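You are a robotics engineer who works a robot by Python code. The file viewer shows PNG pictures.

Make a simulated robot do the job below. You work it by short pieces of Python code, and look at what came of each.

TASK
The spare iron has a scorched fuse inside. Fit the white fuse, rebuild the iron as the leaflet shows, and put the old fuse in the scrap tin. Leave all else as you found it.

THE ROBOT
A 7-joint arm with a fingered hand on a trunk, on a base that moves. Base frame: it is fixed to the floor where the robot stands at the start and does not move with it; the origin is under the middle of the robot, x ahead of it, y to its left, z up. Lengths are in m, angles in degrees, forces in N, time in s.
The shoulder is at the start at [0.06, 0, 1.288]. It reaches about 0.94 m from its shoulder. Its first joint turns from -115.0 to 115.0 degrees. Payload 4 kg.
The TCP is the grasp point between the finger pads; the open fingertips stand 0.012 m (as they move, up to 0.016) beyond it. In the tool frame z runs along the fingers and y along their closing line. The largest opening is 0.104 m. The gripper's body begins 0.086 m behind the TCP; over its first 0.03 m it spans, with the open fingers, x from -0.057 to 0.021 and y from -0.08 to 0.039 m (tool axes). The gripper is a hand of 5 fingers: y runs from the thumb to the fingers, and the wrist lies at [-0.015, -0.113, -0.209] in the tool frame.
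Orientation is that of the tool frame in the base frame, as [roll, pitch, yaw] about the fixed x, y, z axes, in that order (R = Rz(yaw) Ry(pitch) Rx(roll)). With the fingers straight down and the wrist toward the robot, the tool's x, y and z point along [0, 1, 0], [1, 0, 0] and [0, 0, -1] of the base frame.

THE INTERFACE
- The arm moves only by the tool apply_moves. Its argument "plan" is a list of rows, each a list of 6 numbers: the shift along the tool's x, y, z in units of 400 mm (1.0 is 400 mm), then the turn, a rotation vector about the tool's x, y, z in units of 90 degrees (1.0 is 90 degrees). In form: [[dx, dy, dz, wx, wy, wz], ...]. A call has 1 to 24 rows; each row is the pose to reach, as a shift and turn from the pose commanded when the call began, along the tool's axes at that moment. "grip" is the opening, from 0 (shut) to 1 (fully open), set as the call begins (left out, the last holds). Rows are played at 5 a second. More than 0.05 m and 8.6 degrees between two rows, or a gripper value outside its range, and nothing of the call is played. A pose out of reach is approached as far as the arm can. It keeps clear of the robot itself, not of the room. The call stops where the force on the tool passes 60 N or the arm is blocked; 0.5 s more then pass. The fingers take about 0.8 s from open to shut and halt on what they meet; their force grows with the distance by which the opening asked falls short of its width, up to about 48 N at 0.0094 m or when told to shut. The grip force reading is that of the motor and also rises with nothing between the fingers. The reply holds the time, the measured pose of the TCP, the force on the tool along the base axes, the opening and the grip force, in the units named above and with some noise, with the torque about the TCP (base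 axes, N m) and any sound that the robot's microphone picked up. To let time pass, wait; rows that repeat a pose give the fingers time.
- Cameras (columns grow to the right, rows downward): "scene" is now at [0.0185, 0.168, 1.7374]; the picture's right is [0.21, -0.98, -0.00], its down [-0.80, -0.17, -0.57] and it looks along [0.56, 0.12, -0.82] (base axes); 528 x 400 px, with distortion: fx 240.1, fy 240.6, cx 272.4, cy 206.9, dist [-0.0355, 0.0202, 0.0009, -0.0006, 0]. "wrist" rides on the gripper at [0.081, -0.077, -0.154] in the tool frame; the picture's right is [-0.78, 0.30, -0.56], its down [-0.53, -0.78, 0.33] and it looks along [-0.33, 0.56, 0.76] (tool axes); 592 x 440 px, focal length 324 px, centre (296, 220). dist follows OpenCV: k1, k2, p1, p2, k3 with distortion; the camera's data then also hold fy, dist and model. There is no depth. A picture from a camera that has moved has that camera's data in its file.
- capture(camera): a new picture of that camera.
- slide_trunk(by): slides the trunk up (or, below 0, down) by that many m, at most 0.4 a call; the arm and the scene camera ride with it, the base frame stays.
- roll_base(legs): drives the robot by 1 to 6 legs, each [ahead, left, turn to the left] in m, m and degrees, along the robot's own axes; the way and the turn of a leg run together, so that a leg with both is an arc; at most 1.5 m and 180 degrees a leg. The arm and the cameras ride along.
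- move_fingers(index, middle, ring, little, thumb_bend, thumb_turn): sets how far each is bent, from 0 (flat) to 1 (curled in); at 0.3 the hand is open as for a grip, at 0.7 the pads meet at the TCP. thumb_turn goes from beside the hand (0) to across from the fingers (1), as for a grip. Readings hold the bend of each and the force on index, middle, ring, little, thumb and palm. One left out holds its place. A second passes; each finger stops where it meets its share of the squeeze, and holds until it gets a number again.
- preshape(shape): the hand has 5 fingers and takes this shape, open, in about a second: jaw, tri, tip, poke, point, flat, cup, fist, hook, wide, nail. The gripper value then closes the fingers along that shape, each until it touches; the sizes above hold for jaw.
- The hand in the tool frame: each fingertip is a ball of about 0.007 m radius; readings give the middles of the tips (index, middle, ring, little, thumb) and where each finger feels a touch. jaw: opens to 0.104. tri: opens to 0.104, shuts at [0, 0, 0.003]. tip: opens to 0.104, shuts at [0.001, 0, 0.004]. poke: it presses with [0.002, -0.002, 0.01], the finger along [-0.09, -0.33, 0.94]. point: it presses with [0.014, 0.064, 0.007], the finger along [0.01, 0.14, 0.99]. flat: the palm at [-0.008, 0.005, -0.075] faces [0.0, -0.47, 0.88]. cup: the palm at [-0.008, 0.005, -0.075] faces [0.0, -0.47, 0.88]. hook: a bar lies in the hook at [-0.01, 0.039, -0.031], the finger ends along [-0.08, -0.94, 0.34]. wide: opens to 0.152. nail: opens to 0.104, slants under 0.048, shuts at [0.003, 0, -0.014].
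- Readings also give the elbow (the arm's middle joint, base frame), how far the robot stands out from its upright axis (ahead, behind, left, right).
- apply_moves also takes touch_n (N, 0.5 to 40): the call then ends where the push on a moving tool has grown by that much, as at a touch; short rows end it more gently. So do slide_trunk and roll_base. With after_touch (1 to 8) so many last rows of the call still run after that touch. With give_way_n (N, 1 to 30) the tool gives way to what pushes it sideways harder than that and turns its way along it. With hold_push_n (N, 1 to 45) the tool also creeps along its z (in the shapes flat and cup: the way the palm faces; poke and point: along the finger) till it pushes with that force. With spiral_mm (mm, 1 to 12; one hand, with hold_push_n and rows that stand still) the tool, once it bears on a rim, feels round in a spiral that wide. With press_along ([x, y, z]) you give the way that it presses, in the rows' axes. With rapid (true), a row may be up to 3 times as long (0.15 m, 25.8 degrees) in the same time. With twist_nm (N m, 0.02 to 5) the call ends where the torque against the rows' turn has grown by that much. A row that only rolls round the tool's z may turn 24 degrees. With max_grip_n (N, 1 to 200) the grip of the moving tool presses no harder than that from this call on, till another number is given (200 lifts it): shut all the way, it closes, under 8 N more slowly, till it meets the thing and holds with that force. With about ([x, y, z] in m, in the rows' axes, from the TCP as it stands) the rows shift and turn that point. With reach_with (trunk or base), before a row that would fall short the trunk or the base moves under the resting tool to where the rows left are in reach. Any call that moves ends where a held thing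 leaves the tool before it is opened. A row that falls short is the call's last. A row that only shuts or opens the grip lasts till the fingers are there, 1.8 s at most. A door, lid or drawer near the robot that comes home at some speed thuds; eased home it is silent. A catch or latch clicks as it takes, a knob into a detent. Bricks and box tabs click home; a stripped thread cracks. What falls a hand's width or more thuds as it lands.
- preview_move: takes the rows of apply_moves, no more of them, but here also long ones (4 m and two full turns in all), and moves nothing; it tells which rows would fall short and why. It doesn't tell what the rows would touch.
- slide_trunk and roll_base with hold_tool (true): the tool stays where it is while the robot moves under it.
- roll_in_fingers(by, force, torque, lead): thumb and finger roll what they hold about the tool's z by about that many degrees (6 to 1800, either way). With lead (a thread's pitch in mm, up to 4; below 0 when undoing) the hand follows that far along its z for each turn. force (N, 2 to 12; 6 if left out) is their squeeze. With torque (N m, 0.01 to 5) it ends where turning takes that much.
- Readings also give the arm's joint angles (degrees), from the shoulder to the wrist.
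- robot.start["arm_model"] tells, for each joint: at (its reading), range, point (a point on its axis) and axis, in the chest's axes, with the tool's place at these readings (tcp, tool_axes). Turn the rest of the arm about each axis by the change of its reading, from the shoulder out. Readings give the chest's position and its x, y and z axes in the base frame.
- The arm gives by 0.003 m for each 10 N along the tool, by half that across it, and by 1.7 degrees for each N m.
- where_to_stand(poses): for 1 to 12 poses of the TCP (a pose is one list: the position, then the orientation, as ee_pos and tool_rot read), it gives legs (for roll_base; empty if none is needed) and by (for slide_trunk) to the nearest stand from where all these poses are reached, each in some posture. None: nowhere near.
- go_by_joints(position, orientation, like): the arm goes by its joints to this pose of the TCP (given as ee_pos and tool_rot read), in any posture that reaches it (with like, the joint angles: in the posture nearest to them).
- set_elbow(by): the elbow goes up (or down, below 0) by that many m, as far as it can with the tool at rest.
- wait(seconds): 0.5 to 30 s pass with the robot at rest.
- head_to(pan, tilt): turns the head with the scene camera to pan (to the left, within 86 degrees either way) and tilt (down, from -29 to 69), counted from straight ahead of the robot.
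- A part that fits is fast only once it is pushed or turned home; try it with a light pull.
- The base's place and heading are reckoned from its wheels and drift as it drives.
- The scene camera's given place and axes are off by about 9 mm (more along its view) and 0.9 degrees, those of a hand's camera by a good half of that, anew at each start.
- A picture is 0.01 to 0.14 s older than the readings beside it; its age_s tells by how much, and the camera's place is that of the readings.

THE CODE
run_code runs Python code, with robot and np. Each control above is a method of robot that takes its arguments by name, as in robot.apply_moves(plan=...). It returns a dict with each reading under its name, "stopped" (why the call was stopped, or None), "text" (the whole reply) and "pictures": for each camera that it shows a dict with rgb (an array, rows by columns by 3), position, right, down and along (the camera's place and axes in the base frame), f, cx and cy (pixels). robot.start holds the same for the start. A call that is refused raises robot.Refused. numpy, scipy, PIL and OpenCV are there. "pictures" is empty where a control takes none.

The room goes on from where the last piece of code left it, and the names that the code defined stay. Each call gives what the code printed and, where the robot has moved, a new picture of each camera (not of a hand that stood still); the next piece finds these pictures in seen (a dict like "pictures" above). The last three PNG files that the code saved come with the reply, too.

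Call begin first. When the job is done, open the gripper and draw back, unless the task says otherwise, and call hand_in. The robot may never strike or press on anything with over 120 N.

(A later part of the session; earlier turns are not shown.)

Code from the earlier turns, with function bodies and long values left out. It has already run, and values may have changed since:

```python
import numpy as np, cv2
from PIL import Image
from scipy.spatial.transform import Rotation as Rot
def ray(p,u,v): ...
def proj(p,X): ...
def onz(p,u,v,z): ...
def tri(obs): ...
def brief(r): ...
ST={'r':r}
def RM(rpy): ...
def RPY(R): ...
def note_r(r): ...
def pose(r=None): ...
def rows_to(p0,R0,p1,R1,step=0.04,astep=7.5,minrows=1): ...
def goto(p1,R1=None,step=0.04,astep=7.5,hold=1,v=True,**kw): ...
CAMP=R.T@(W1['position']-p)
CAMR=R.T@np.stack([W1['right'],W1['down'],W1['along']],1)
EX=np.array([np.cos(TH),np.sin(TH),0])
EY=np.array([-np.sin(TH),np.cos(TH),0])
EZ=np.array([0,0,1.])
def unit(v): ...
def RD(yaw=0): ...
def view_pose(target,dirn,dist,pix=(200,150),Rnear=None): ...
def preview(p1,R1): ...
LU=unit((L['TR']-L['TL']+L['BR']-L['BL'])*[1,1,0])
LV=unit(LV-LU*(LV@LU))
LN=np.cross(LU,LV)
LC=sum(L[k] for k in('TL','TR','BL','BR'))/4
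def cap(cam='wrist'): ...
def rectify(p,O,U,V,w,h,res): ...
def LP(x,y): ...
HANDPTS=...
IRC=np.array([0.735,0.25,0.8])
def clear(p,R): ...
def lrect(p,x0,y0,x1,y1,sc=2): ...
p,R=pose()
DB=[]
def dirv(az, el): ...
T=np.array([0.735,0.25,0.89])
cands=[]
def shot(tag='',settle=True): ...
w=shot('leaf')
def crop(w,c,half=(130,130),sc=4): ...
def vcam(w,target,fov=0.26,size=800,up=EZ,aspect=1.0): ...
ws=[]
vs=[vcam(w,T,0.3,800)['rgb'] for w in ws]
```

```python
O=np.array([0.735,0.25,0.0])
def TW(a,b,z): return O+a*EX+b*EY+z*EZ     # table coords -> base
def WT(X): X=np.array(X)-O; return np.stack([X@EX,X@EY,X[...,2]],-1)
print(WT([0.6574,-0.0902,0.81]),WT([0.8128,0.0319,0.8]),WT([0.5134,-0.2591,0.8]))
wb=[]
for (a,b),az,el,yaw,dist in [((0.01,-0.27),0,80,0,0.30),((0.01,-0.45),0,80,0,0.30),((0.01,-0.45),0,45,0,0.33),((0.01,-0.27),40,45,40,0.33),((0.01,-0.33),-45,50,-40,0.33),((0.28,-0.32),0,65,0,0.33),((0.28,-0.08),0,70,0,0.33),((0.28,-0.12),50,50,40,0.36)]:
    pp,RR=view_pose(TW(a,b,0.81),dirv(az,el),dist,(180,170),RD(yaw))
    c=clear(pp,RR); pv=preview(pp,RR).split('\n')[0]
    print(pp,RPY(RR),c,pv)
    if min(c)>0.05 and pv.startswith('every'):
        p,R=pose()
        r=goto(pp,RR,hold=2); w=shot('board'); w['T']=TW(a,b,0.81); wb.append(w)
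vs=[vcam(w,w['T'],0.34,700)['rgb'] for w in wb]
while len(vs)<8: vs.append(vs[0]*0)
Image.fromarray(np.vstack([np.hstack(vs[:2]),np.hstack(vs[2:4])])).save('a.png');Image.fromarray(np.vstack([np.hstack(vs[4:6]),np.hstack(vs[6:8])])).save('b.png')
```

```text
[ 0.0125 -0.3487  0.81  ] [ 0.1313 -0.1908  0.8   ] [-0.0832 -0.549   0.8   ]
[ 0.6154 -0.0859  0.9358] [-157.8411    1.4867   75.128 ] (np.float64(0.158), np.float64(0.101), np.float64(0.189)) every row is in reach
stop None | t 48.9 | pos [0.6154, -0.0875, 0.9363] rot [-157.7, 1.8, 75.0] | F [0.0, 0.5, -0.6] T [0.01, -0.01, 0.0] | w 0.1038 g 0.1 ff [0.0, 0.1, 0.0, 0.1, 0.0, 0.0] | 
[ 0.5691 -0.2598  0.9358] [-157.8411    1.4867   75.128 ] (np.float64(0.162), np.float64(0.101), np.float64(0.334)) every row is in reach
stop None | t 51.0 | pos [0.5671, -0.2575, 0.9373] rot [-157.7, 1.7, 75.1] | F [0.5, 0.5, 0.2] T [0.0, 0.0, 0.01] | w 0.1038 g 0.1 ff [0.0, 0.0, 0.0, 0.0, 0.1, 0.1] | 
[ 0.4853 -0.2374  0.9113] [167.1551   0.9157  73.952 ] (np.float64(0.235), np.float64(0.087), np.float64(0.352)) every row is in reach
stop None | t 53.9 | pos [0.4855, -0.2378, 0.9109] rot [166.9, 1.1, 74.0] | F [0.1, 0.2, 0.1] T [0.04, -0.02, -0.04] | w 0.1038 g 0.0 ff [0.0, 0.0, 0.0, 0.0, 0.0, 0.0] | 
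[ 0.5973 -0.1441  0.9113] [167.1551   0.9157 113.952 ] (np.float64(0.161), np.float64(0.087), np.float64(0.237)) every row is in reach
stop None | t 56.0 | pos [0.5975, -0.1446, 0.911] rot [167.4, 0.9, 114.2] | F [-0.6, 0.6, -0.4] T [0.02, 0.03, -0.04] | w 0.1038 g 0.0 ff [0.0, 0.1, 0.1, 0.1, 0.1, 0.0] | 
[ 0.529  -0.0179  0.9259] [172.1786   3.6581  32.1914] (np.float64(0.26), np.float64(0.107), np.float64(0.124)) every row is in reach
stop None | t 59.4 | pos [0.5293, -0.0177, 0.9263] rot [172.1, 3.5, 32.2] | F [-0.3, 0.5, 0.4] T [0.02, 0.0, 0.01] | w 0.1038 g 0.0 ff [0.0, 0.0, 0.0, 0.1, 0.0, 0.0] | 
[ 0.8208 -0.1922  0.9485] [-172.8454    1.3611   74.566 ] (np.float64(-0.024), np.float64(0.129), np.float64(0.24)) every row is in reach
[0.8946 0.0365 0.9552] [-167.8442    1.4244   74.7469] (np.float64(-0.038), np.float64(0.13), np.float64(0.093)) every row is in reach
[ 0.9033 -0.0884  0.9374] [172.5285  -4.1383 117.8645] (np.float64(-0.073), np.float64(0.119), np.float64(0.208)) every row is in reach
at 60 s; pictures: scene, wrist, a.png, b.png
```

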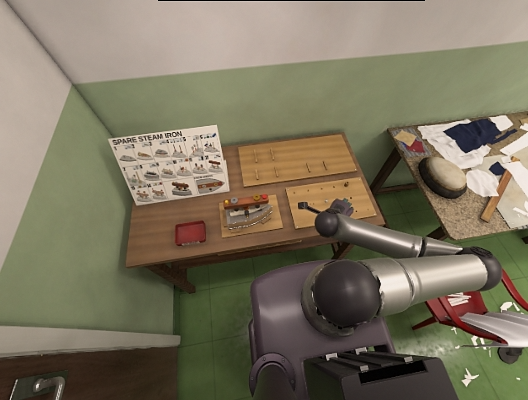

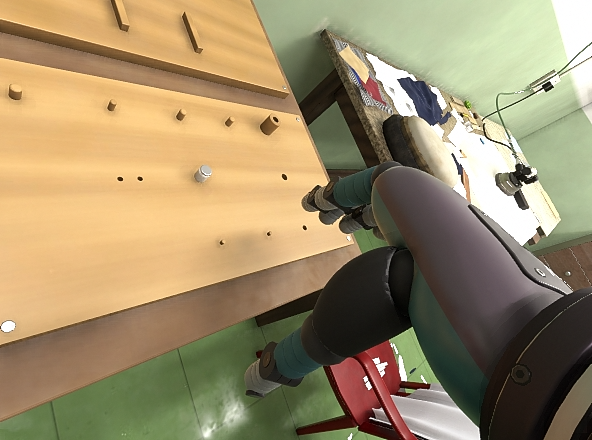

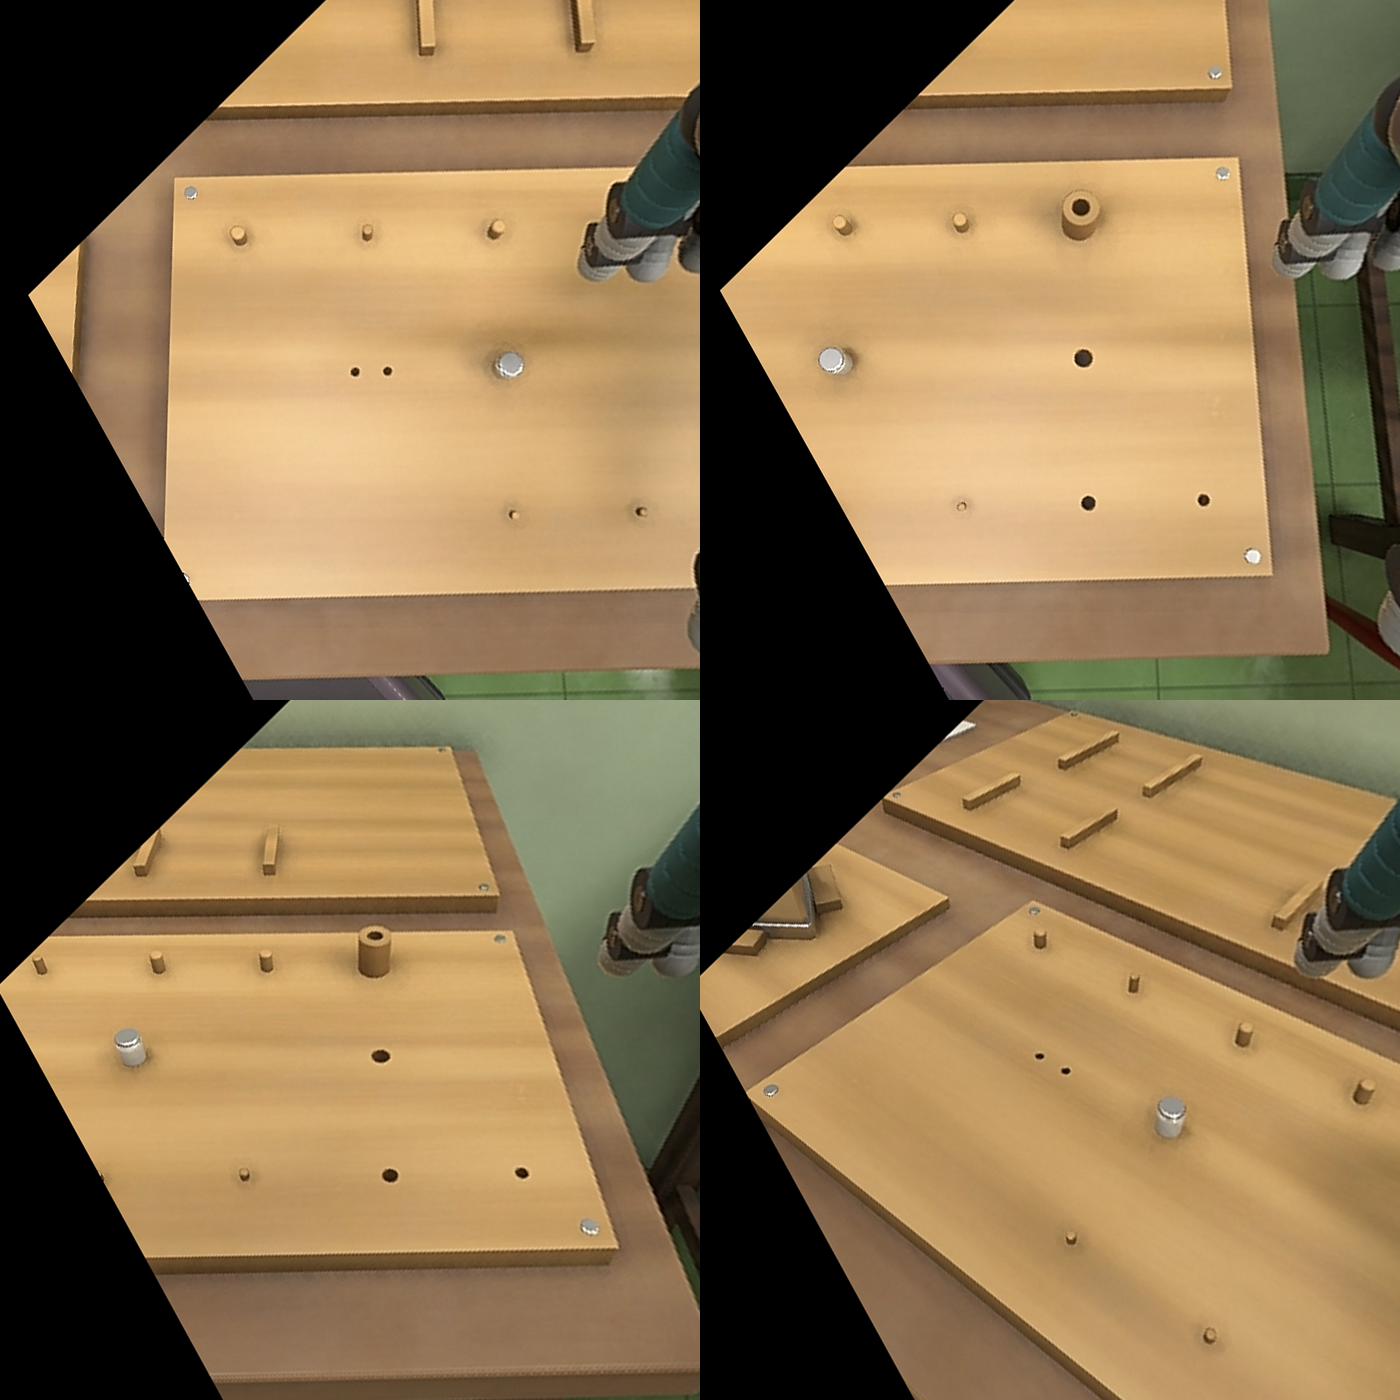

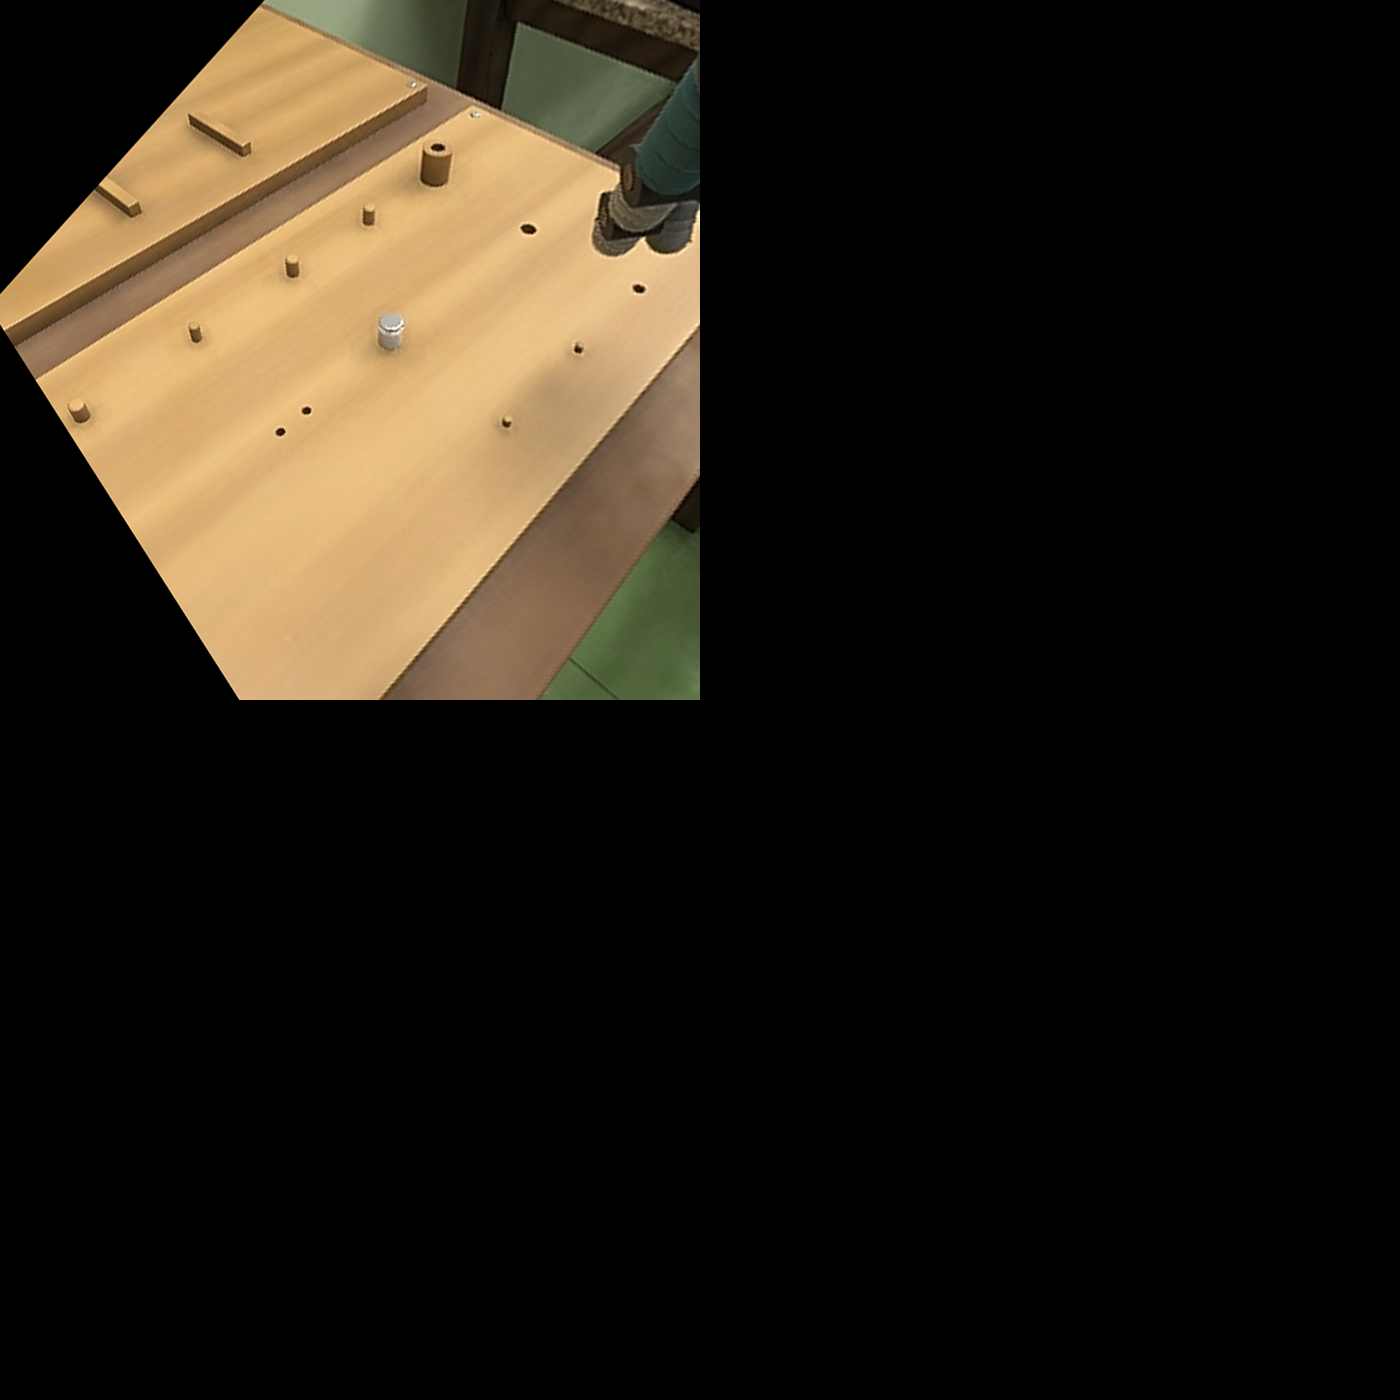

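```python
def clear(p,R):
    P=p+HANDPTS@R.T
    q=P-LC; q=np.stack([np.abs(q@LU)-0.22,np.abs(q@LV)-0.16,-(q@LN)],1)
    dl=np.linalg.norm(np.maximum(q,0),axis=1)
    q=P-IRC; q=np.stack([np.abs(q@EX)-0.06,np.abs(q@EY)-0.12,q[:,2]-0.16],1)
    di=np.linalg.norm(np.maximum(q,0),axis=1)
    return round(float(dl.min()),3),round(float(P[:,2].min()-0.8),3),round(float(di.min()),3)
for (a,b),az,el,yaw,dist,pix in [((0.0,-0.40),-60,70,-50,0.27,(170,250)),((0.0,-0.40),0,60,0,0.27,(230,120)),((0.0,-0.42),70,60,70,0.28,(150,200)),((0.0,-0.30),80,75,75,0.28,(150,200)),((0.28,-0.12),50,50,40,0.36,(180,170)),((0.28,-0.32),0,65,0,0.33,(180,170)),((0.28,-0.08),0,70,0,0.33,(180,170))]:
    pp,RR=view_pose(TW(a,b,0.81),dirv(az,el),dist,pix,RD(yaw))
    c=clear(pp,RR); pv=preview(pp,RR).split('\n')[0]
    print(pp,RPY(RR),c,pv)
    if min(c)>0.05 and pv.startswith('every'):
        r=goto(pp,RR,hold=2); w=shot('board'); w['T']=TW(a,b,0.81); wb.append(w)
def top(w,a0,a1,b0,b1,z,res=0.0005):
    # picture: right = -EY, down = -EX ; top-left = (a1,b1)
    return rectify(w,TW(a1,b1,z),-EY,-EX,b1-b0+1e-7,a1-a0+1e-7,res)
Image.fromarray(np.vstack([top(w,0.12,0.45,-0.6,0.05,0.812) for w in wb[-3:]])).save('a.png')
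Image.fromarray(np.vstack([np.hstack([top(w,-0.12,0.13,-0.58,-0.15,0.812,0.0008) for w in wb[i:i+3]]) for i in (0,3,6)])).save('b.png')
```

```text
[ 0.5695 -0.1493  0.9077] [-179.5588   -0.8686   25.3796] (0.456, 0.096, 0.203) every row is in reach
stop None | t 61.3 | pos [0.5706, -0.1491, 0.9081] rot [-179.7, -0.3, 25.3] | F [-0.1, 0.3, -0.1] T [-0.04, -0.01, 0.0] | w 0.1038 g 0.0 ff [0.0, 0.0, 0.0, 0.0, 0.0, 0.1] | 
[ 0.5182 -0.1884  0.8751] [-166.2888   -0.4892   75.3091] (0.545, 0.049, 0.275) every row is in reach
[ 0.6691 -0.2504  0.9081] [175.4364   2.1908 143.7159] (0.505, 0.093, 0.305) every row is in reach
stop None | t 66.7 | pos [0.6667, -0.2516, 0.9083] rot [175.1, 2.3, 143.6] | F [0.5, -0.3, -0.5] T [-0.01, 0.01, -0.02] | w 0.1038 g 0.0 ff [0.0, 0.0, 0.0, 0.1, 0.0, 0.0] | 
[ 0.7244 -0.1069  0.9168] [-169.497     1.3448  150.1103] (0.347, 0.094, 0.145) every row is in reach
stop None | t 68.8 | pos [0.7245, -0.1077, 0.9165] rot [-169.6, 1.4, 149.9] | F [0.8, -0.4, 1.2] T [-0.03, 0.02, -0.01] | w 0.1038 g 0.1 ff [0.0, 0.1, 0.1, 0.0, 0.0, 0.1] | 
[ 0.9033 -0.0884  0.9374] [172.5285  -4.1383 117.8645] (0.284, 0.119, 0.208) every row is in reach
stop None | t 71.6 | pos [0.9029, -0.0867, 0.9378] rot [172.8, -4.2, 118.5] | F [-0.7, 0.7, 0.6] T [0.01, 0.01, 0.0] | w 0.1038 g 0.1 ff [0.0, 0.1, 0.1, 0.0, 0.0, 0.0] | 
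[ 0.8208 -0.1922  0.9485] [-172.8454    1.3611   74.566 ] (0.388, 0.129, 0.24) every row is in reach
stop None | t 74.1 | pos [0.8203, -0.1917, 0.9474] rot [-173.2, 1.1, 74.1] | F [0.6, 0.9, -0.3] T [0.0, -0.01, -0.02] | w 0.1038 g 0.1 ff [0.0, 0.0, 0.0, 0.0, 0.0, 0.0] | 
[0.8946 0.0365 0.9552] [-167.8442    1.4244   74.7469] (0.184, 0.13, 0.093) every row is in reach
stop None | t 76.8 | pos [0.8955, 0.0366, 0.9549] rot [-167.7, 1.6, 74.8] | F [0.3, -0.2, 0.8] T [0.02, 0.01, 0.01] | w 0.1038 g 0.1 ff [0.1, 0.1, 0.1, 0.0, 0.1, 0.0] |
at 77 s; pictures: scene, wrist, a.png, b.png
```

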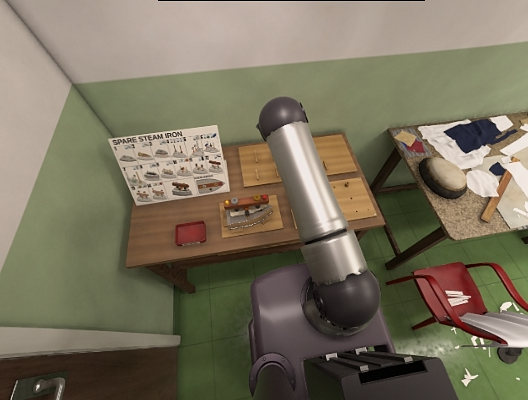

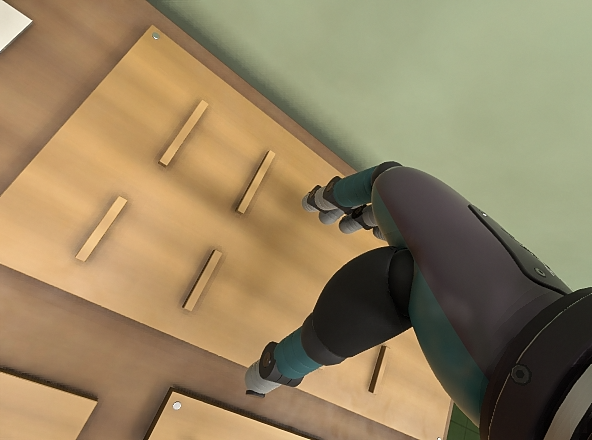

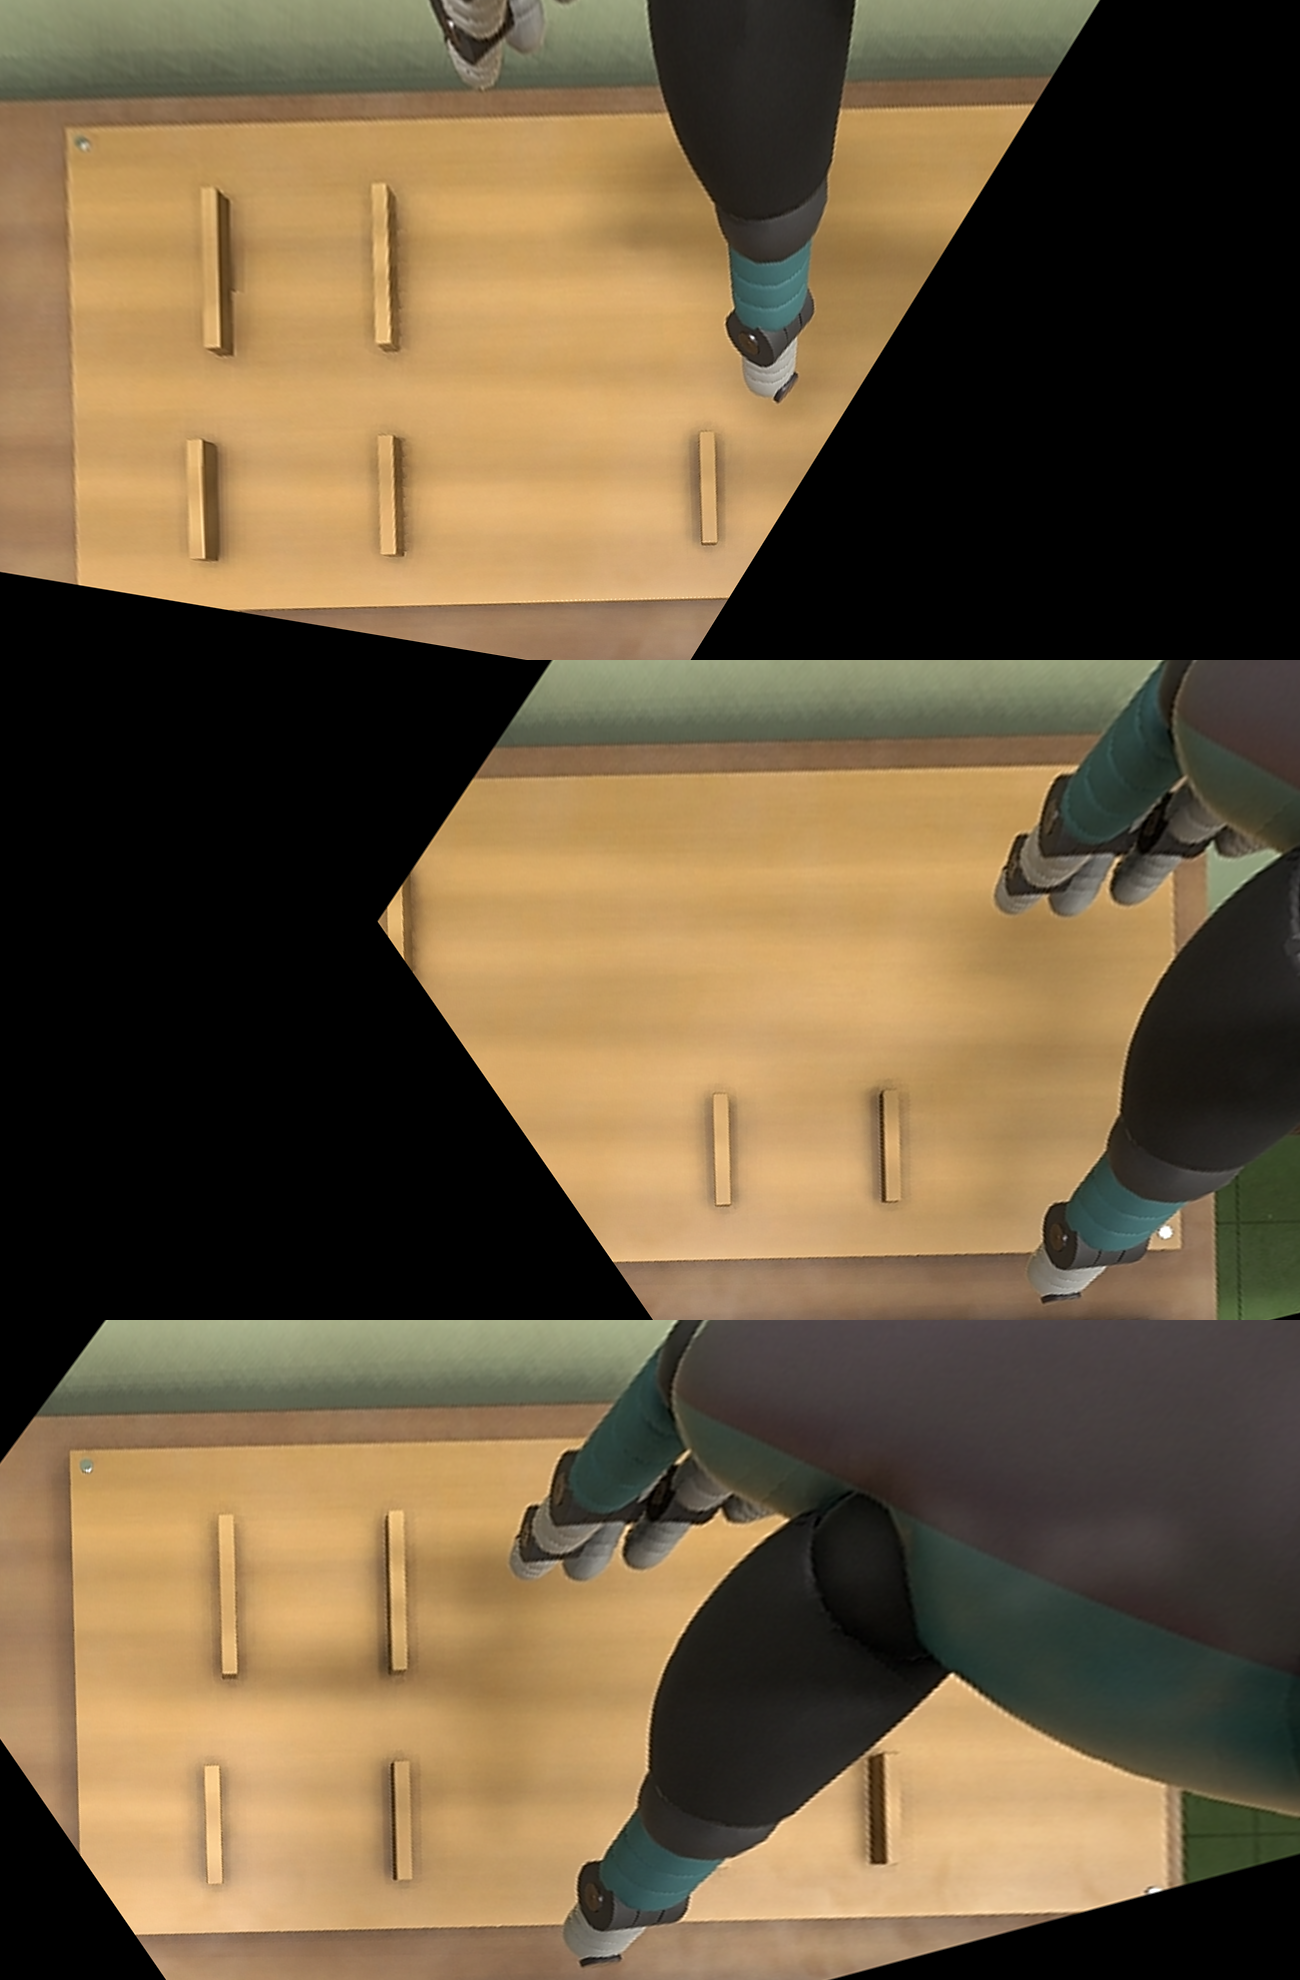

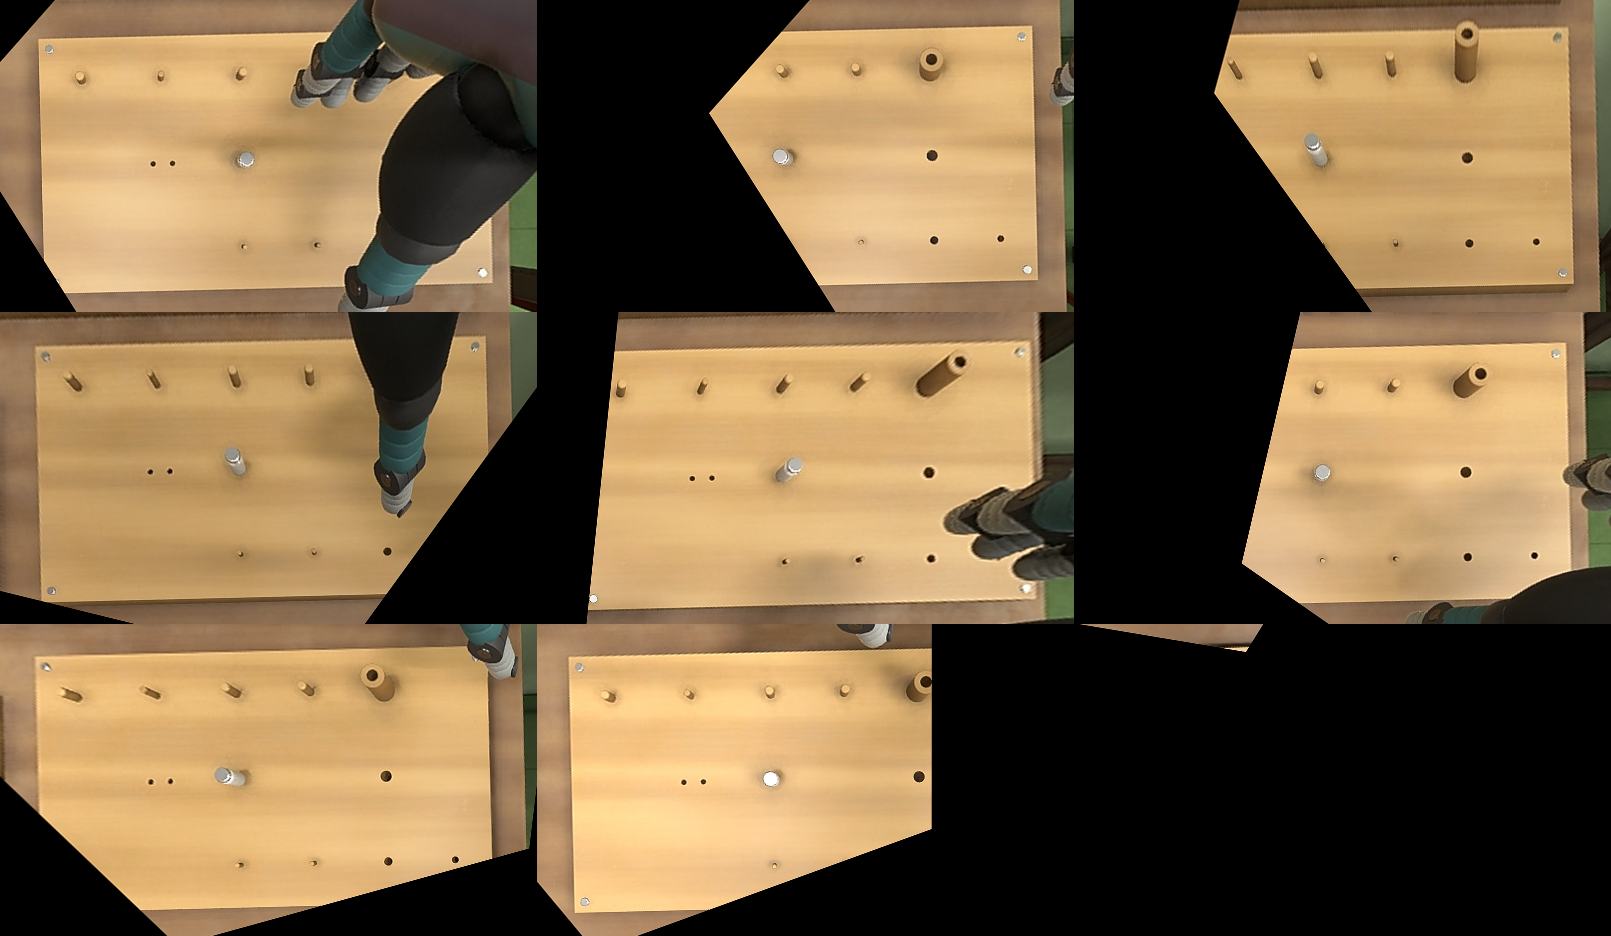

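```python
from scipy.optimize import least_squares
from scipy import ndimage as ndi
hm=np.zeros((440,592),np.uint8)
cv2.fillPoly(hm,[np.array([(295,195),(330,170),(385,155),(480,195),(570,285),(592,280),(592,440),(470,440),(405,335),(325,372),(295,392),(255,404),(238,385),(260,340),(300,315),(320,275),(365,240),(330,236),(300,218)])],1)
HM=cv2.dilate(hm,np.ones((9,9),np.uint8))>0
def vis(w,X,m=10):
    if (np.array(X)-w['position'])@w['along']<0.05: return False
    u,v=proj(w,X)
    return m<u<592-m and m<v<440-m and not HM[int(v),int(u)]
def blob(w,X,kind,half=0.0075,res=0.0002):
    im=rectify(w,X+half*EX+half*EY,-EY,-EX,2*half+1e-7,2*half+1e-7,res).astype(float)
    if kind=='dark':
        g=im[...,0]; bg=np.median(g); sc=(bg-g)/bg; th=max(0.2,sc.max()*0.5)
        if sc.max()<0.35: return None
    else:
        g=(im[...,0]-im[...,2])/(im.sum(2)/3+5); bg=np.median(g); sc=(bg-g)/bg; th=0.5
        if sc.max()<0.7: return None
    lab,n=ndi.label(sc>th)
    if n==0: return None
    k=1+np.argmax([(lab==i+1).sum() for i in range(n)]); m=ndi.binary_fill_holes(lab==k)
    if m[0].any() or m[-1].any() or m[:,0].any() or m[:,-1].any(): return None
    cy,cx=ndi.center_of_mass(m)
    P=X+half*EX+half*EY-EY*(cx+.5)*res-EX*(cy+.5)*res
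    return proj(w,P),2*np.sqrt(m.sum()/np.pi)*res,P
FE={'h1':(-0.0004,-0.2724,'dark'),'h2':(0,-0.2876,'dark'),'h3':(0.005,-0.465,'dark'),'h4':(-0.063,-0.4665,'dark'),'h5':(-0.0615,-0.5195,'dark'),'s1':(0.093,-0.188,'s'),'s2':(0.101,-0.536,'s'),'s3':(-0.086,-0.541,'s'),'s4':(-0.094,-0.191,'s'),'s5':(0.377,0.007,'s'),'s6':(0.164,-0.531,'s'),'s7':(0.153,0.002,'s')}
OBS=[];PT={}
for n,(a,b,kind) in FE.items():
    X=TW(a,b,0.812);PT[n]=X;ds=[]
    for i,w in enumerate(DB):
        if vis(w,X,14) and np.linalg.norm(X-w['position'])<0.46:
            q=blob(w,X,kind,0.0075 if n in('h1','h2') else 0.01)
            if q is not None and 0.003<q[1]<0.011: OBS.append((i,n,q[0]));ds.append(round(q[1]*1000,1))
    print(n,ds)
def cam_of(w,x,dp=None):
    Rw=np.stack([w['right0'],w['down0'],w['along0']],1); 
    Rw=Rot.from_matrix(Rw).as_matrix()
    pos=w['position0']+Rw@x[:3]; R=Rw@Rot.from_rotvec(x[3:6]).as_matrix()
    return dict(position=pos,right=R[:,0],down=R[:,1],along=R[:,2],f=323.5*(1+x[6]),cx=296,cy=220)
for w in DB:
    for k in('position','right','down','along'): w.setdefault(k+'0',np.array(w[k]))
def bundle(OBS,PT,x0=None,fw=0.0005):
    names=[n for n in PT if sum(o[1]==n for o in OBS)>=2]; ob=[o for o in OBS if o[1] in names]
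    idx={n:i for i,n in enumerate(names)}; vi=sorted(set(o[0] for o in ob))
    by={i:([idx[o[1]] for o in ob if o[0]==i],np.array([o[2] for o in ob if o[0]==i])) for i in vi}
    def res(z):
        x=z[:7];P=z[7:].reshape(-1,3);out=[]
        for i in vi:
            c=cam_of(DB[i],x); out.append((np.atleast_2d(proj(c,P[by[i][0]]))-by[i][1]).ravel())
        out.append(np.r_[x[:3]/0.005,x[3:6]/0.01,x[6]/fw]*0.3)
        return np.concatenate(out)
    z0=np.r_[np.zeros(7) if x0 is None else x0,np.concatenate([PT[n] for n in names])]
    s=least_squares(res,z0,loss='soft_l1',f_scale=0.5,x_scale=0.001)
    rr=res(s.x)[:-7].reshape(-1,2)
    cov=np.linalg.inv(s.jac.T@s.jac)*np.mean(rr**2)
    k=0;per={}
    for i in vi:
        n=len(by[i][0]);per[i]=(n,rr[k:k+n].mean(0).round(2),np.sqrt((rr[k:k+n]**2).mean()).round(2));k+=n
    return s.x[:7],{n:s.x[7+3*idx[n]:10+3*idx[n]] for n in names},np.sqrt(np.mean(rr**2)),np.sqrt(np.diag(cov))[:7],per
x,P,rms,sd,per=bundle(OBS,PT)
print(x[:3]*1000,np.degrees(x[3:6]),x[6],rms,sd[:3]*1000,np.degrees(sd[3:6]))
for n in P: print(n,WT(P[n]))
for i in per: print(i,per[i])
```

```text
h1 [np.float64(3.9), np.float64(3.5), np.float64(3.9), np.float64(3.7), np.float64(3.9)]
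h2 [np.float64(3.9), np.float64(3.7), np.float64(3.9), np.float64(3.5), np.float64(4.0)]
h3 [np.float64(8.4), np.float64(8.3), np.float64(8.0), np.float64(8.5)]
h4 [np.float64(6.2), np.float64(6.2), np.float64(6.1), np.float64(6.3), np.float64(6.4)]
h5 [np.float64(5.0), np.float64(4.9), np.float64(4.9)]
s1 [np.float64(6.1), np.float64(4.6), np.float64(6.0), np.float64(6.4)]
s2 [np.float64(6.0), np.float64(5.0), np.float64(5.9)]
s3 [np.float64(6.8), np.float64(6.4), np.float64(6.3)]
s4 [np.float64(6.6), np.float64(5.7), np.float64(6.0)]
s5 [np.float64(5.9)]
s6 []
s7 []
[ -0.5097  -0.1015 -10.0588] [-0.0066 -0.2337 -0.051 ] 7.692060466637069e-06 0.5755316452577033 [1.3281 1.0638 0.7424] [0.1678 0.232  0.1457]
h1 [-0.0025 -0.2676  0.8115]
h2 [-0.002  -0.2837  0.8115]
h3 [ 0.0033 -0.4608  0.8107]
h4 [-0.0672 -0.4623  0.8104]
h5 [-0.0654 -0.5178  0.8096]
s1 [ 0.0916 -0.1821  0.8119]
s2 [ 0.101  -0.5346  0.8108]
s3 [-0.0913 -0.5396  0.8102]
s4 [-0.1009 -0.1869  0.8123]
1 (1, array([ 0.32, -0.35]), np.float64(0.33))
5 (4, array([ 0.44, -0.6 ]), np.float64(0.65))
6 (5, array([-1.41,  0.12]), np.float64(1.02))
7 (4, array([0.75, 0.08]), np.float64(0.56))
8 (6, array([0.21, 0.04]), np.float64(0.32))
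9 (3, array([-0.25,  0.66]), np.float64(0.58))
10 (4, array([-0.1 , -0.21]), np.float64(0.24))
11 (3, array([0.13, 0.03]), np.float64(0.22))
12 (4, array([-0.17, -0.07]), np.float64(0.21))
15 (1, array([-1.52,  0.02]), np.float64(1.08))
at 77 s; pictures: none, as the robot has not moved
```

```python
PP=[];RRs=[];EE=[];JJ=[]
for i in range(8):
    w=robot.capture(camera='wrist')['pictures']['wrist']
    PP.append(w['position']);RRs.append(Rot.from_matrix(np.stack([w['right'],w['down'],w['along']],1)).as_rotvec(degrees=True))
    r=note_r(robot.wait(seconds=0.5));EE.append(r['ee_pos']+r['tool_rot']);JJ.append(r['joint angles'])
print(np.array(PP));print(np.std(PP,0)*1000,np.std(RRs,0));print(np.array(EE));print(np.std(JJ,0)); print(r['text'])
CX=x.copy()
def cal(w):
    for k in('position','right','down','along'): w.setdefault(k+'0',np.array(w[k]))
    w.update(cam_of(w,CX)); return w
for w in DB: cal(w)
OBS=[]
for n,(a,b,kind) in FE.items():
    X=P.get(n,PT[n]+0.004*EY);ds=[]
    for i,w in enumerate(DB):
        if vis(w,X,10) and np.linalg.norm(X-w['position'])<0.5:
            q=blob(w,X,kind,0.0075 if n in('h1','h2') else 0.011)
            if q is not None and 0.003<q[1]<0.011: OBS.append((i,n,q[0]));ds.append(round(float(q[1])*1000,1))
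    print(n,ds)
x,P,rms,sd,per=bundle(OBS,PT)
print(x[:3]*1000,np.degrees(x[3:6]),x[6],rms,sd[:3]*1000,np.degrees(sd[3:6]))
for n in P: print(n,WT(P[n]))
for i in per: print(i,per[i])
```

```text
[[0.8758 0.1303 1.1195]
 [0.8757 0.1303 1.1195]
 [0.8757 0.1303 1.1195]
 [0.8757 0.1303 1.1195]
 [0.8757 0.1303 1.1195]
 [0.8757 0.1303 1.1195]
 [0.8757 0.1303 1.1195]
 [0.8757 0.1303 1.1195]]
[0.0331 0.     0.    ] [0.0006 0.0016 0.0026]
[[   0.8954    0.0364    0.955  -167.7       1.6      74.8   ]
 [   0.8954    0.0364    0.9549 -167.7       1.6      74.8   ]
 [   0.8954    0.0364    0.955  -167.7       1.6      74.8   ]
 [   0.8954    0.0364    0.955  -167.7       1.6      74.8   ]
 [   0.8954    0.0364    0.955  -167.7       1.6      74.8   ]
 [   0.8954    0.0364    0.955  -167.7       1.6      74.8   ]
 [   0.8955    0.0364    0.955  -167.7       1.6      74.8   ]
 [   0.8954    0.0364    0.955  -167.7       1.6      74.8   ]]
[0. 0. 0. 0. 0. 0. 0.]
t: 81.4
ee_pos: [0.8954, 0.0364, 0.955]
tool_rot: [-167.7, 1.6, 74.8]
contact_force: [-0.1, 0.2, -0.2]
mean force: [0.21, 0.15, -0.44]
wrist_torque: [-0.01, 0.02, 0.01]
grip_width: 0.1038
grasp_force: 0.0
shape: jaw
bend: [0.3, 0.3, 0.3, 0.3, 0.3, 0.97]
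finger forces: [0.1, 0.0, 0.1, 0.1, 0.0, 0.0]
fingertips: [[0.0056, 0.0583, 0.0029], [-0.0103, 0.0591, 0.0047], [-0.0291, 0.0593, 0.0003], [-0.0421, 0.057, -0.0192], [0.0007, -0.059, 0.0022]]
joint angles: [-11.0, 71.7, -25.0, 62.3, 42.9, 28.4, -27.0]
elbow: [0.5926, 0.1951, 1.4011]
trunk travel left (down, up): [-0.871, 0.119]
robot x, y, heading: [0.1991, 0.2288, -14.9]
stands out: [0.801, 0.276, 0.276, 0.276]
chest position: [0.206, 0.2316, 1.2916]
chest axes: [[0.9664, -0.257, -0.0023], [0.257, 0.9664, -0.0008], [0.0024, 0.0002, 1.0]]
head pan, tilt: [-10.0, 60.1]
h1 [4.0, 3.7, 4.0, 3.8, 4.0]
h2 [4.0, 3.8, 4.0, 3.7, 4.1]
h3 [8.7, 8.5, 8.3, 8.8, 8.7, 9.0]
h4 [6.4, 6.3, 6.5, 5.8, 6.4, 6.6]
h5 [5.2, 5.1, 5.1]
s1 [6.4, 6.3, 4.7, 4.6, 6.1, 6.6]
s2 [6.2, 5.4, 6.3]
s3 [7.0, 6.7, 6.5]
s4 [6.6, 6.4, 5.8, 6.2]
s5 [4.3, 6.1]
s6 [6.4, 4.0, 6.5]
s7 [5.6]
[-0.9635 -0.2684 -9.7477] [-0.0524 -0.1452  0.014 ] -2.877075363190789e-05 0.6012626771197189 [0.9532 0.8917 0.7467] [0.1419 0.1697 0.1034]
h1 [-0.0023 -0.2678  0.8117]
h2 [-0.0018 -0.2838  0.8117]
h3 [ 0.0026 -0.4611  0.8118]
h4 [-0.0671 -0.4622  0.8107]
h5 [-0.0654 -0.5178  0.8096]
s1 [ 0.0918 -0.1823  0.8117]
s2 [ 0.1007 -0.5346  0.8109]
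s3 [-0.0912 -0.5395  0.8102]
s4 [-0.1003 -0.1869  0.8126]
s5 [0.3772 0.0137 0.8121]
s6 [ 0.1592 -0.5337  0.8109]
1 (1, array([ 0.62, -0.72]), np.float64(0.67))
4 (2, array([-0.41,  0.05]), np.float64(0.41))
5 (4, array([ 0.44, -0.75]), np.float64(0.75))
6 (6, array([-1.47,  0.26]), np.float64(1.1))
7 (5, array([0.72, 0.03]), np.float64(0.57))
8 (6, array([0.31, 0.02]), np.float64(0.32))
9 (4, array([-0.36,  0.37]), np.float64(0.49))
10 (5, array([ 0.07, -0.24]), np.float64(0.42))
11 (5, array([-0.05,  0.01]), np.float64(0.18))
12 (5, array([-0.05, -0.08]), np.float64(0.33))
13 (1, array([ 1.29, -0.09]), np.float64(0.91))
15 (2, array([-0.75,  0.17]), np.float64(0.63))
at 81 s; pictures: scene, wrist
```

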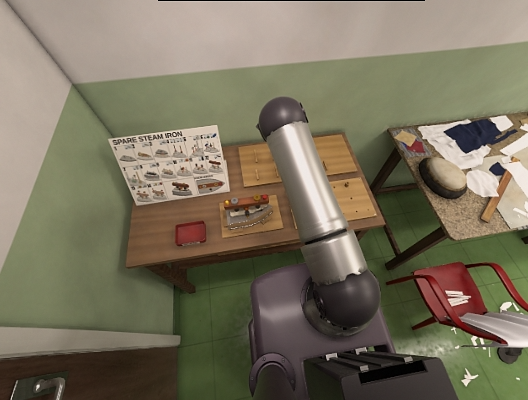

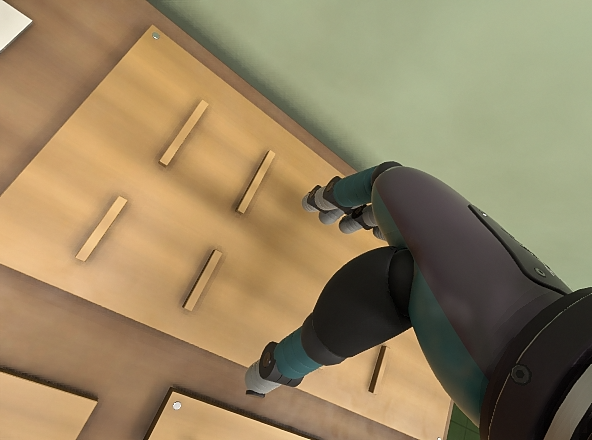

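```python
CX=x.copy()
for w in DB: cal(w)
w=DB[-1]
tips=np.array(w['r']['fingertips'])@w['tR'].T+w['tp']
def draw(w,c,half,sc,pts=(),circ=(),lines=()):
    im=crop(w,c,half,sc).copy(); u,v=int(round(c[0])),int(round(c[1]))
    f=lambda q:tuple(int(round(k*16)) for k in ((q[0]-u+half[0])*sc-.5,(q[1]-v+half[1])*sc-.5))
    for q,col in pts: cv2.circle(im,f(q),2*16,col,-1,cv2.LINE_AA,4)
    for q,rad,col in circ: cv2.circle(im,f(q),int(rad*sc*16),col,1,cv2.LINE_AA,4)
    for Q,col in lines: cv2.polylines(im,[np.array([f(q) for q in Q])],False,col,1,cv2.LINE_AA,4)
    return im
c0=cam_of(w,np.zeros(7));circ=[]
for c,col in((c0,(255,0,0)),(w,(0,255,0))):
    for t in tips:
        circ.append((proj(c,t),0.007*323.5/((t-c['position'])@c['along']),col))
Image.fromarray(np.hstack([draw(w,(330,210),(50,50),8,circ=circ),draw(w,(265,375),(50,50),8,circ=circ)])).save('a.png')
```

```text
at 81 s; pictures: a.png
```

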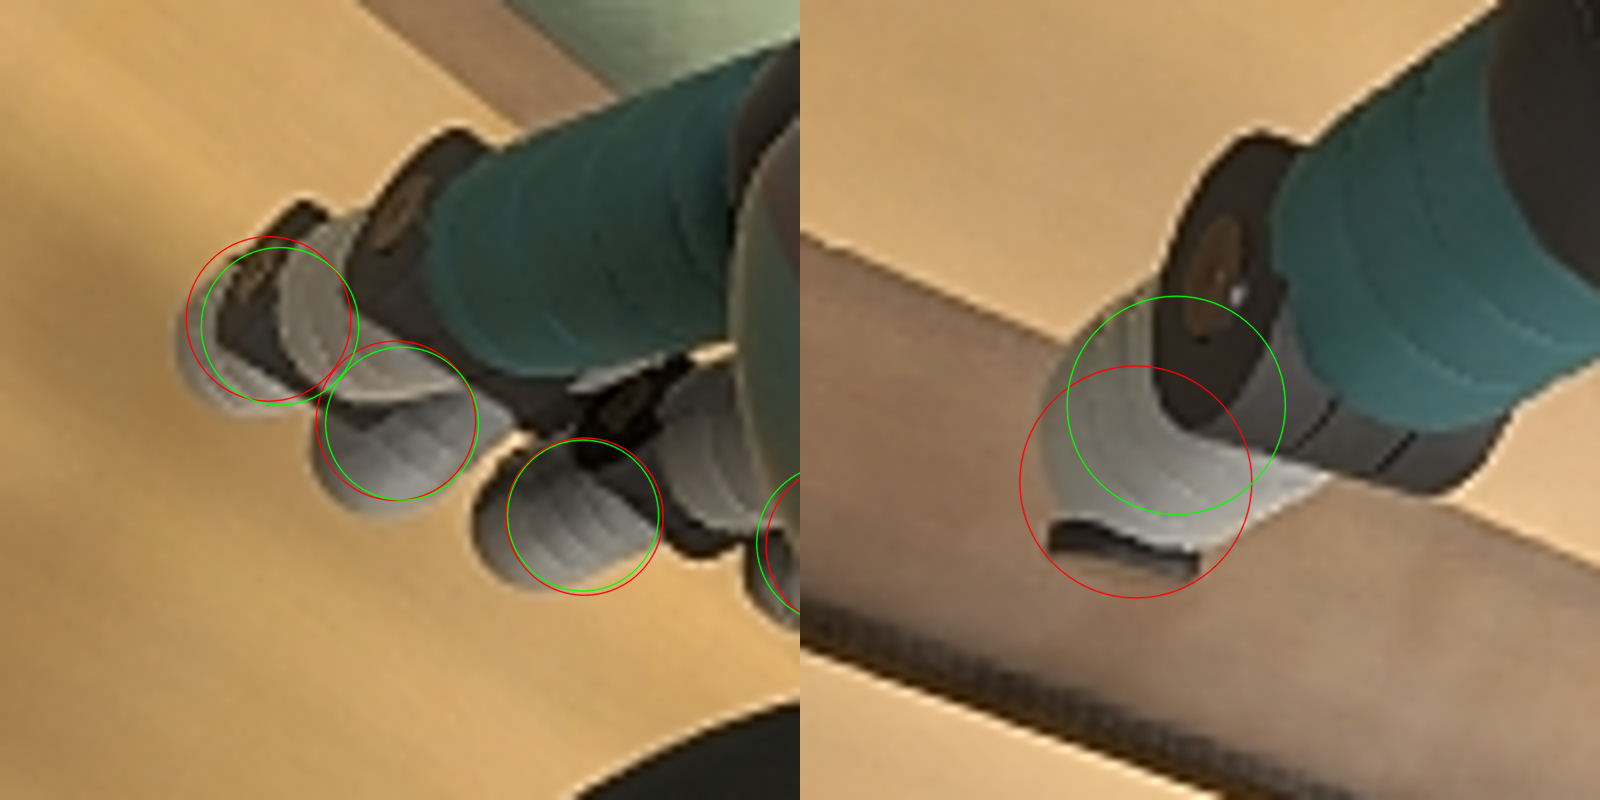

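```python
def upd_cam():
    global CAMP,CAMR
    Ps=[];Rs=[]
    for w in DB:
        cal(w); Ps.append(w['tR'].T@(w['position']-w['tp'])); Rs.append(w['tR'].T@np.stack([w['right'],w['down'],w['along']],1))
    CAMP=np.mean(Ps,0);CAMR=Rot.from_matrix(np.array(Rs)).mean().as_matrix()
upd_cam();print(CAMP)
_shot=shot
def shot(tag='',settle=True): return cal(_shot(tag,settle))
def aim(target,R,pix,depth):
    dc=np.array([(pix[0]-296)/323.5,(pix[1]-220)/323.5,1])*depth
    return np.array(target)-R@(CAMP+CAMR@dc)
rng=np.random.default_rng(1)
n0=len(DB)
goto(TW(0.05,-0.3,0.98),RD(0),v=False)
for tgt,yaws in [((-0.02,-0.46),[-60,-30,0,30,60,90,110]),((-0.0,-0.28),[100,70,35,0,-30,-60])]:
    for yw in yaws:
        for k in range(2):
            R=RD(yw)@Rot.from_rotvec(rng.normal(0,1,3)*[9,9,0]*k,degrees=True).as_matrix()
            pix=(rng.uniform(130,230),rng.uniform(180,300))
            for depth in np.arange(0.2,0.4,0.01):
                pp=aim(TW(*tgt,0.811),R,pix,depth);c=clear(pp,R)
                if c[1]>0.06 and c[2]>0.06: break
            else: continue
            pv=preview(pp,R)
            if not pv.startswith('every'): print('skip',tgt,yw,pv[:80]);continue
            r=goto(pp,R,hold=2,v=False)
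            if r['stopped']: brief(r);raise SystemExit
            w=shot('cal');print(yw,round(depth,2),WT(pp),r['joint angles'])
```

```text
[ 0.0848 -0.0831 -0.1608]
-60 0.26 [-0.0808 -0.4424  0.8796] [63.5, 73.6, 32.7, 108.5, 38.7, -49.0, -42.7]
-60 0.24 [-0.1087 -0.4626  0.88  ] [63.6, 70.4, 29.1, 107.5, 46.0, -43.5, -50.1]
-30 0.25 [-0.0803 -0.4893  0.8774] [74.5, 73.8, 31.0, 102.1, 14.2, -23.6, -57.3]
-30 0.23 [-0.0763 -0.5342  0.882 ] [68.0, 70.2, 22.4, 91.8, 22.0, -7.9, -57.7]
0 0.24 [-0.0115 -0.4743  0.8799] [71.1, 77.4, 34.5, 87.5, 3.5, 1.4, -70.7]
0 0.22 [-0.0134 -0.5208  0.8993] [92.9, 93.1, 54.4, 86.2, -10.5, 3.4, -85.0]
30 0.24 [-0.0083 -0.5024  0.878 ] [74.3, 86.1, 43.7, 68.6, -13.1, 33.6, -87.0]
30 0.26 [-0.0107 -0.5651  0.8889] [68.3, 89.2, 40.8, 47.1, -12.3, 53.5, -84.3]
60 0.21 [ 0.0481 -0.4711  0.8739] [59.2, 94.1, 46.5, 42.8, -15.4, 62.0, -105.9]
60 0.21 [ 0.0545 -0.4749  0.8768] [57.9, 95.5, 47.1, 38.4, -14.5, 65.5, -106.2]
skip (-0.02, -0.46) 90 would fall short: row 5 (row 5: joint 4 at its end (1 is at the shoulder); short
90 0.25 [ 0.0096 -0.4774  0.888 ] [63.2, 87.8, 45.6, 55.3, -24.4, 62.4, -129.5]
110 0.23 [ 0.0121 -0.439   0.877 ] [48.7, 96.5, 44.3, 32.0, -25.9, 89.2, -140.5]
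110 0.23 [-0.0054 -0.436   0.8785] [55.5, 91.4, 44.5, 47.1, -26.5, 79.6, -141.0]
100 0.22 [ 0.0644 -0.2662  0.8717] [42.0, 92.8, 47.0, 52.7, -22.6, 66.6, -117.3]
100 0.24 [ 0.0345 -0.2643  0.8791] [41.2, 89.6, 43.8, 56.8, -22.9, 68.6, -110.7]
70 0.21 [ 0.0717 -0.2797  0.8755] [50.1, 88.4, 45.1, 66.1, -16.2, 44.1, -98.2]
70 0.25 [ 0.0776 -0.3251  0.8895] [44.6, 86.9, 40.5, 55.0, -16.9, 56.0, -92.9]
35 0.22 [ 0.0505 -0.3693  0.8786] [61.5, 83.4, 40.8, 77.3, -9.5, 22.1, -81.8]
35 0.22 [ 0.0404 -0.2956  0.8915] [34.9, 67.7, 19.1, 99.3, -3.0, -14.2, -70.2]
0 0.23 [ 0.009  -0.3234  0.8797] [54.1, 74.0, 30.1, 101.9, 2.5, -19.0, -54.4]
0 0.27 [-0.0424 -0.3275  0.8908] [51.3, 66.6, 23.4, 104.6, 8.6, -7.0, -52.1]
-30 0.24 [-0.0239 -0.3116  0.881 ] [45.7, 71.9, 27.2, 111.4, 25.0, -42.3, -40.1]
-30 0.24 [-0.0449 -0.3195  0.8779] [48.4, 72.2, 26.4, 113.4, 21.1, -43.2, -38.6]
-60 0.23 [-0.0693 -0.3092  0.88  ] [44.3, 75.1, 32.3, 115.0, 45.5, -61.7, -27.4]
-60 0.24 [-0.0551 -0.3278  0.9034] [48.6, 69.1, 36.2, 99.9, 91.8, -46.3, -77.8]
at 131 s; pictures: scene, wrist
```

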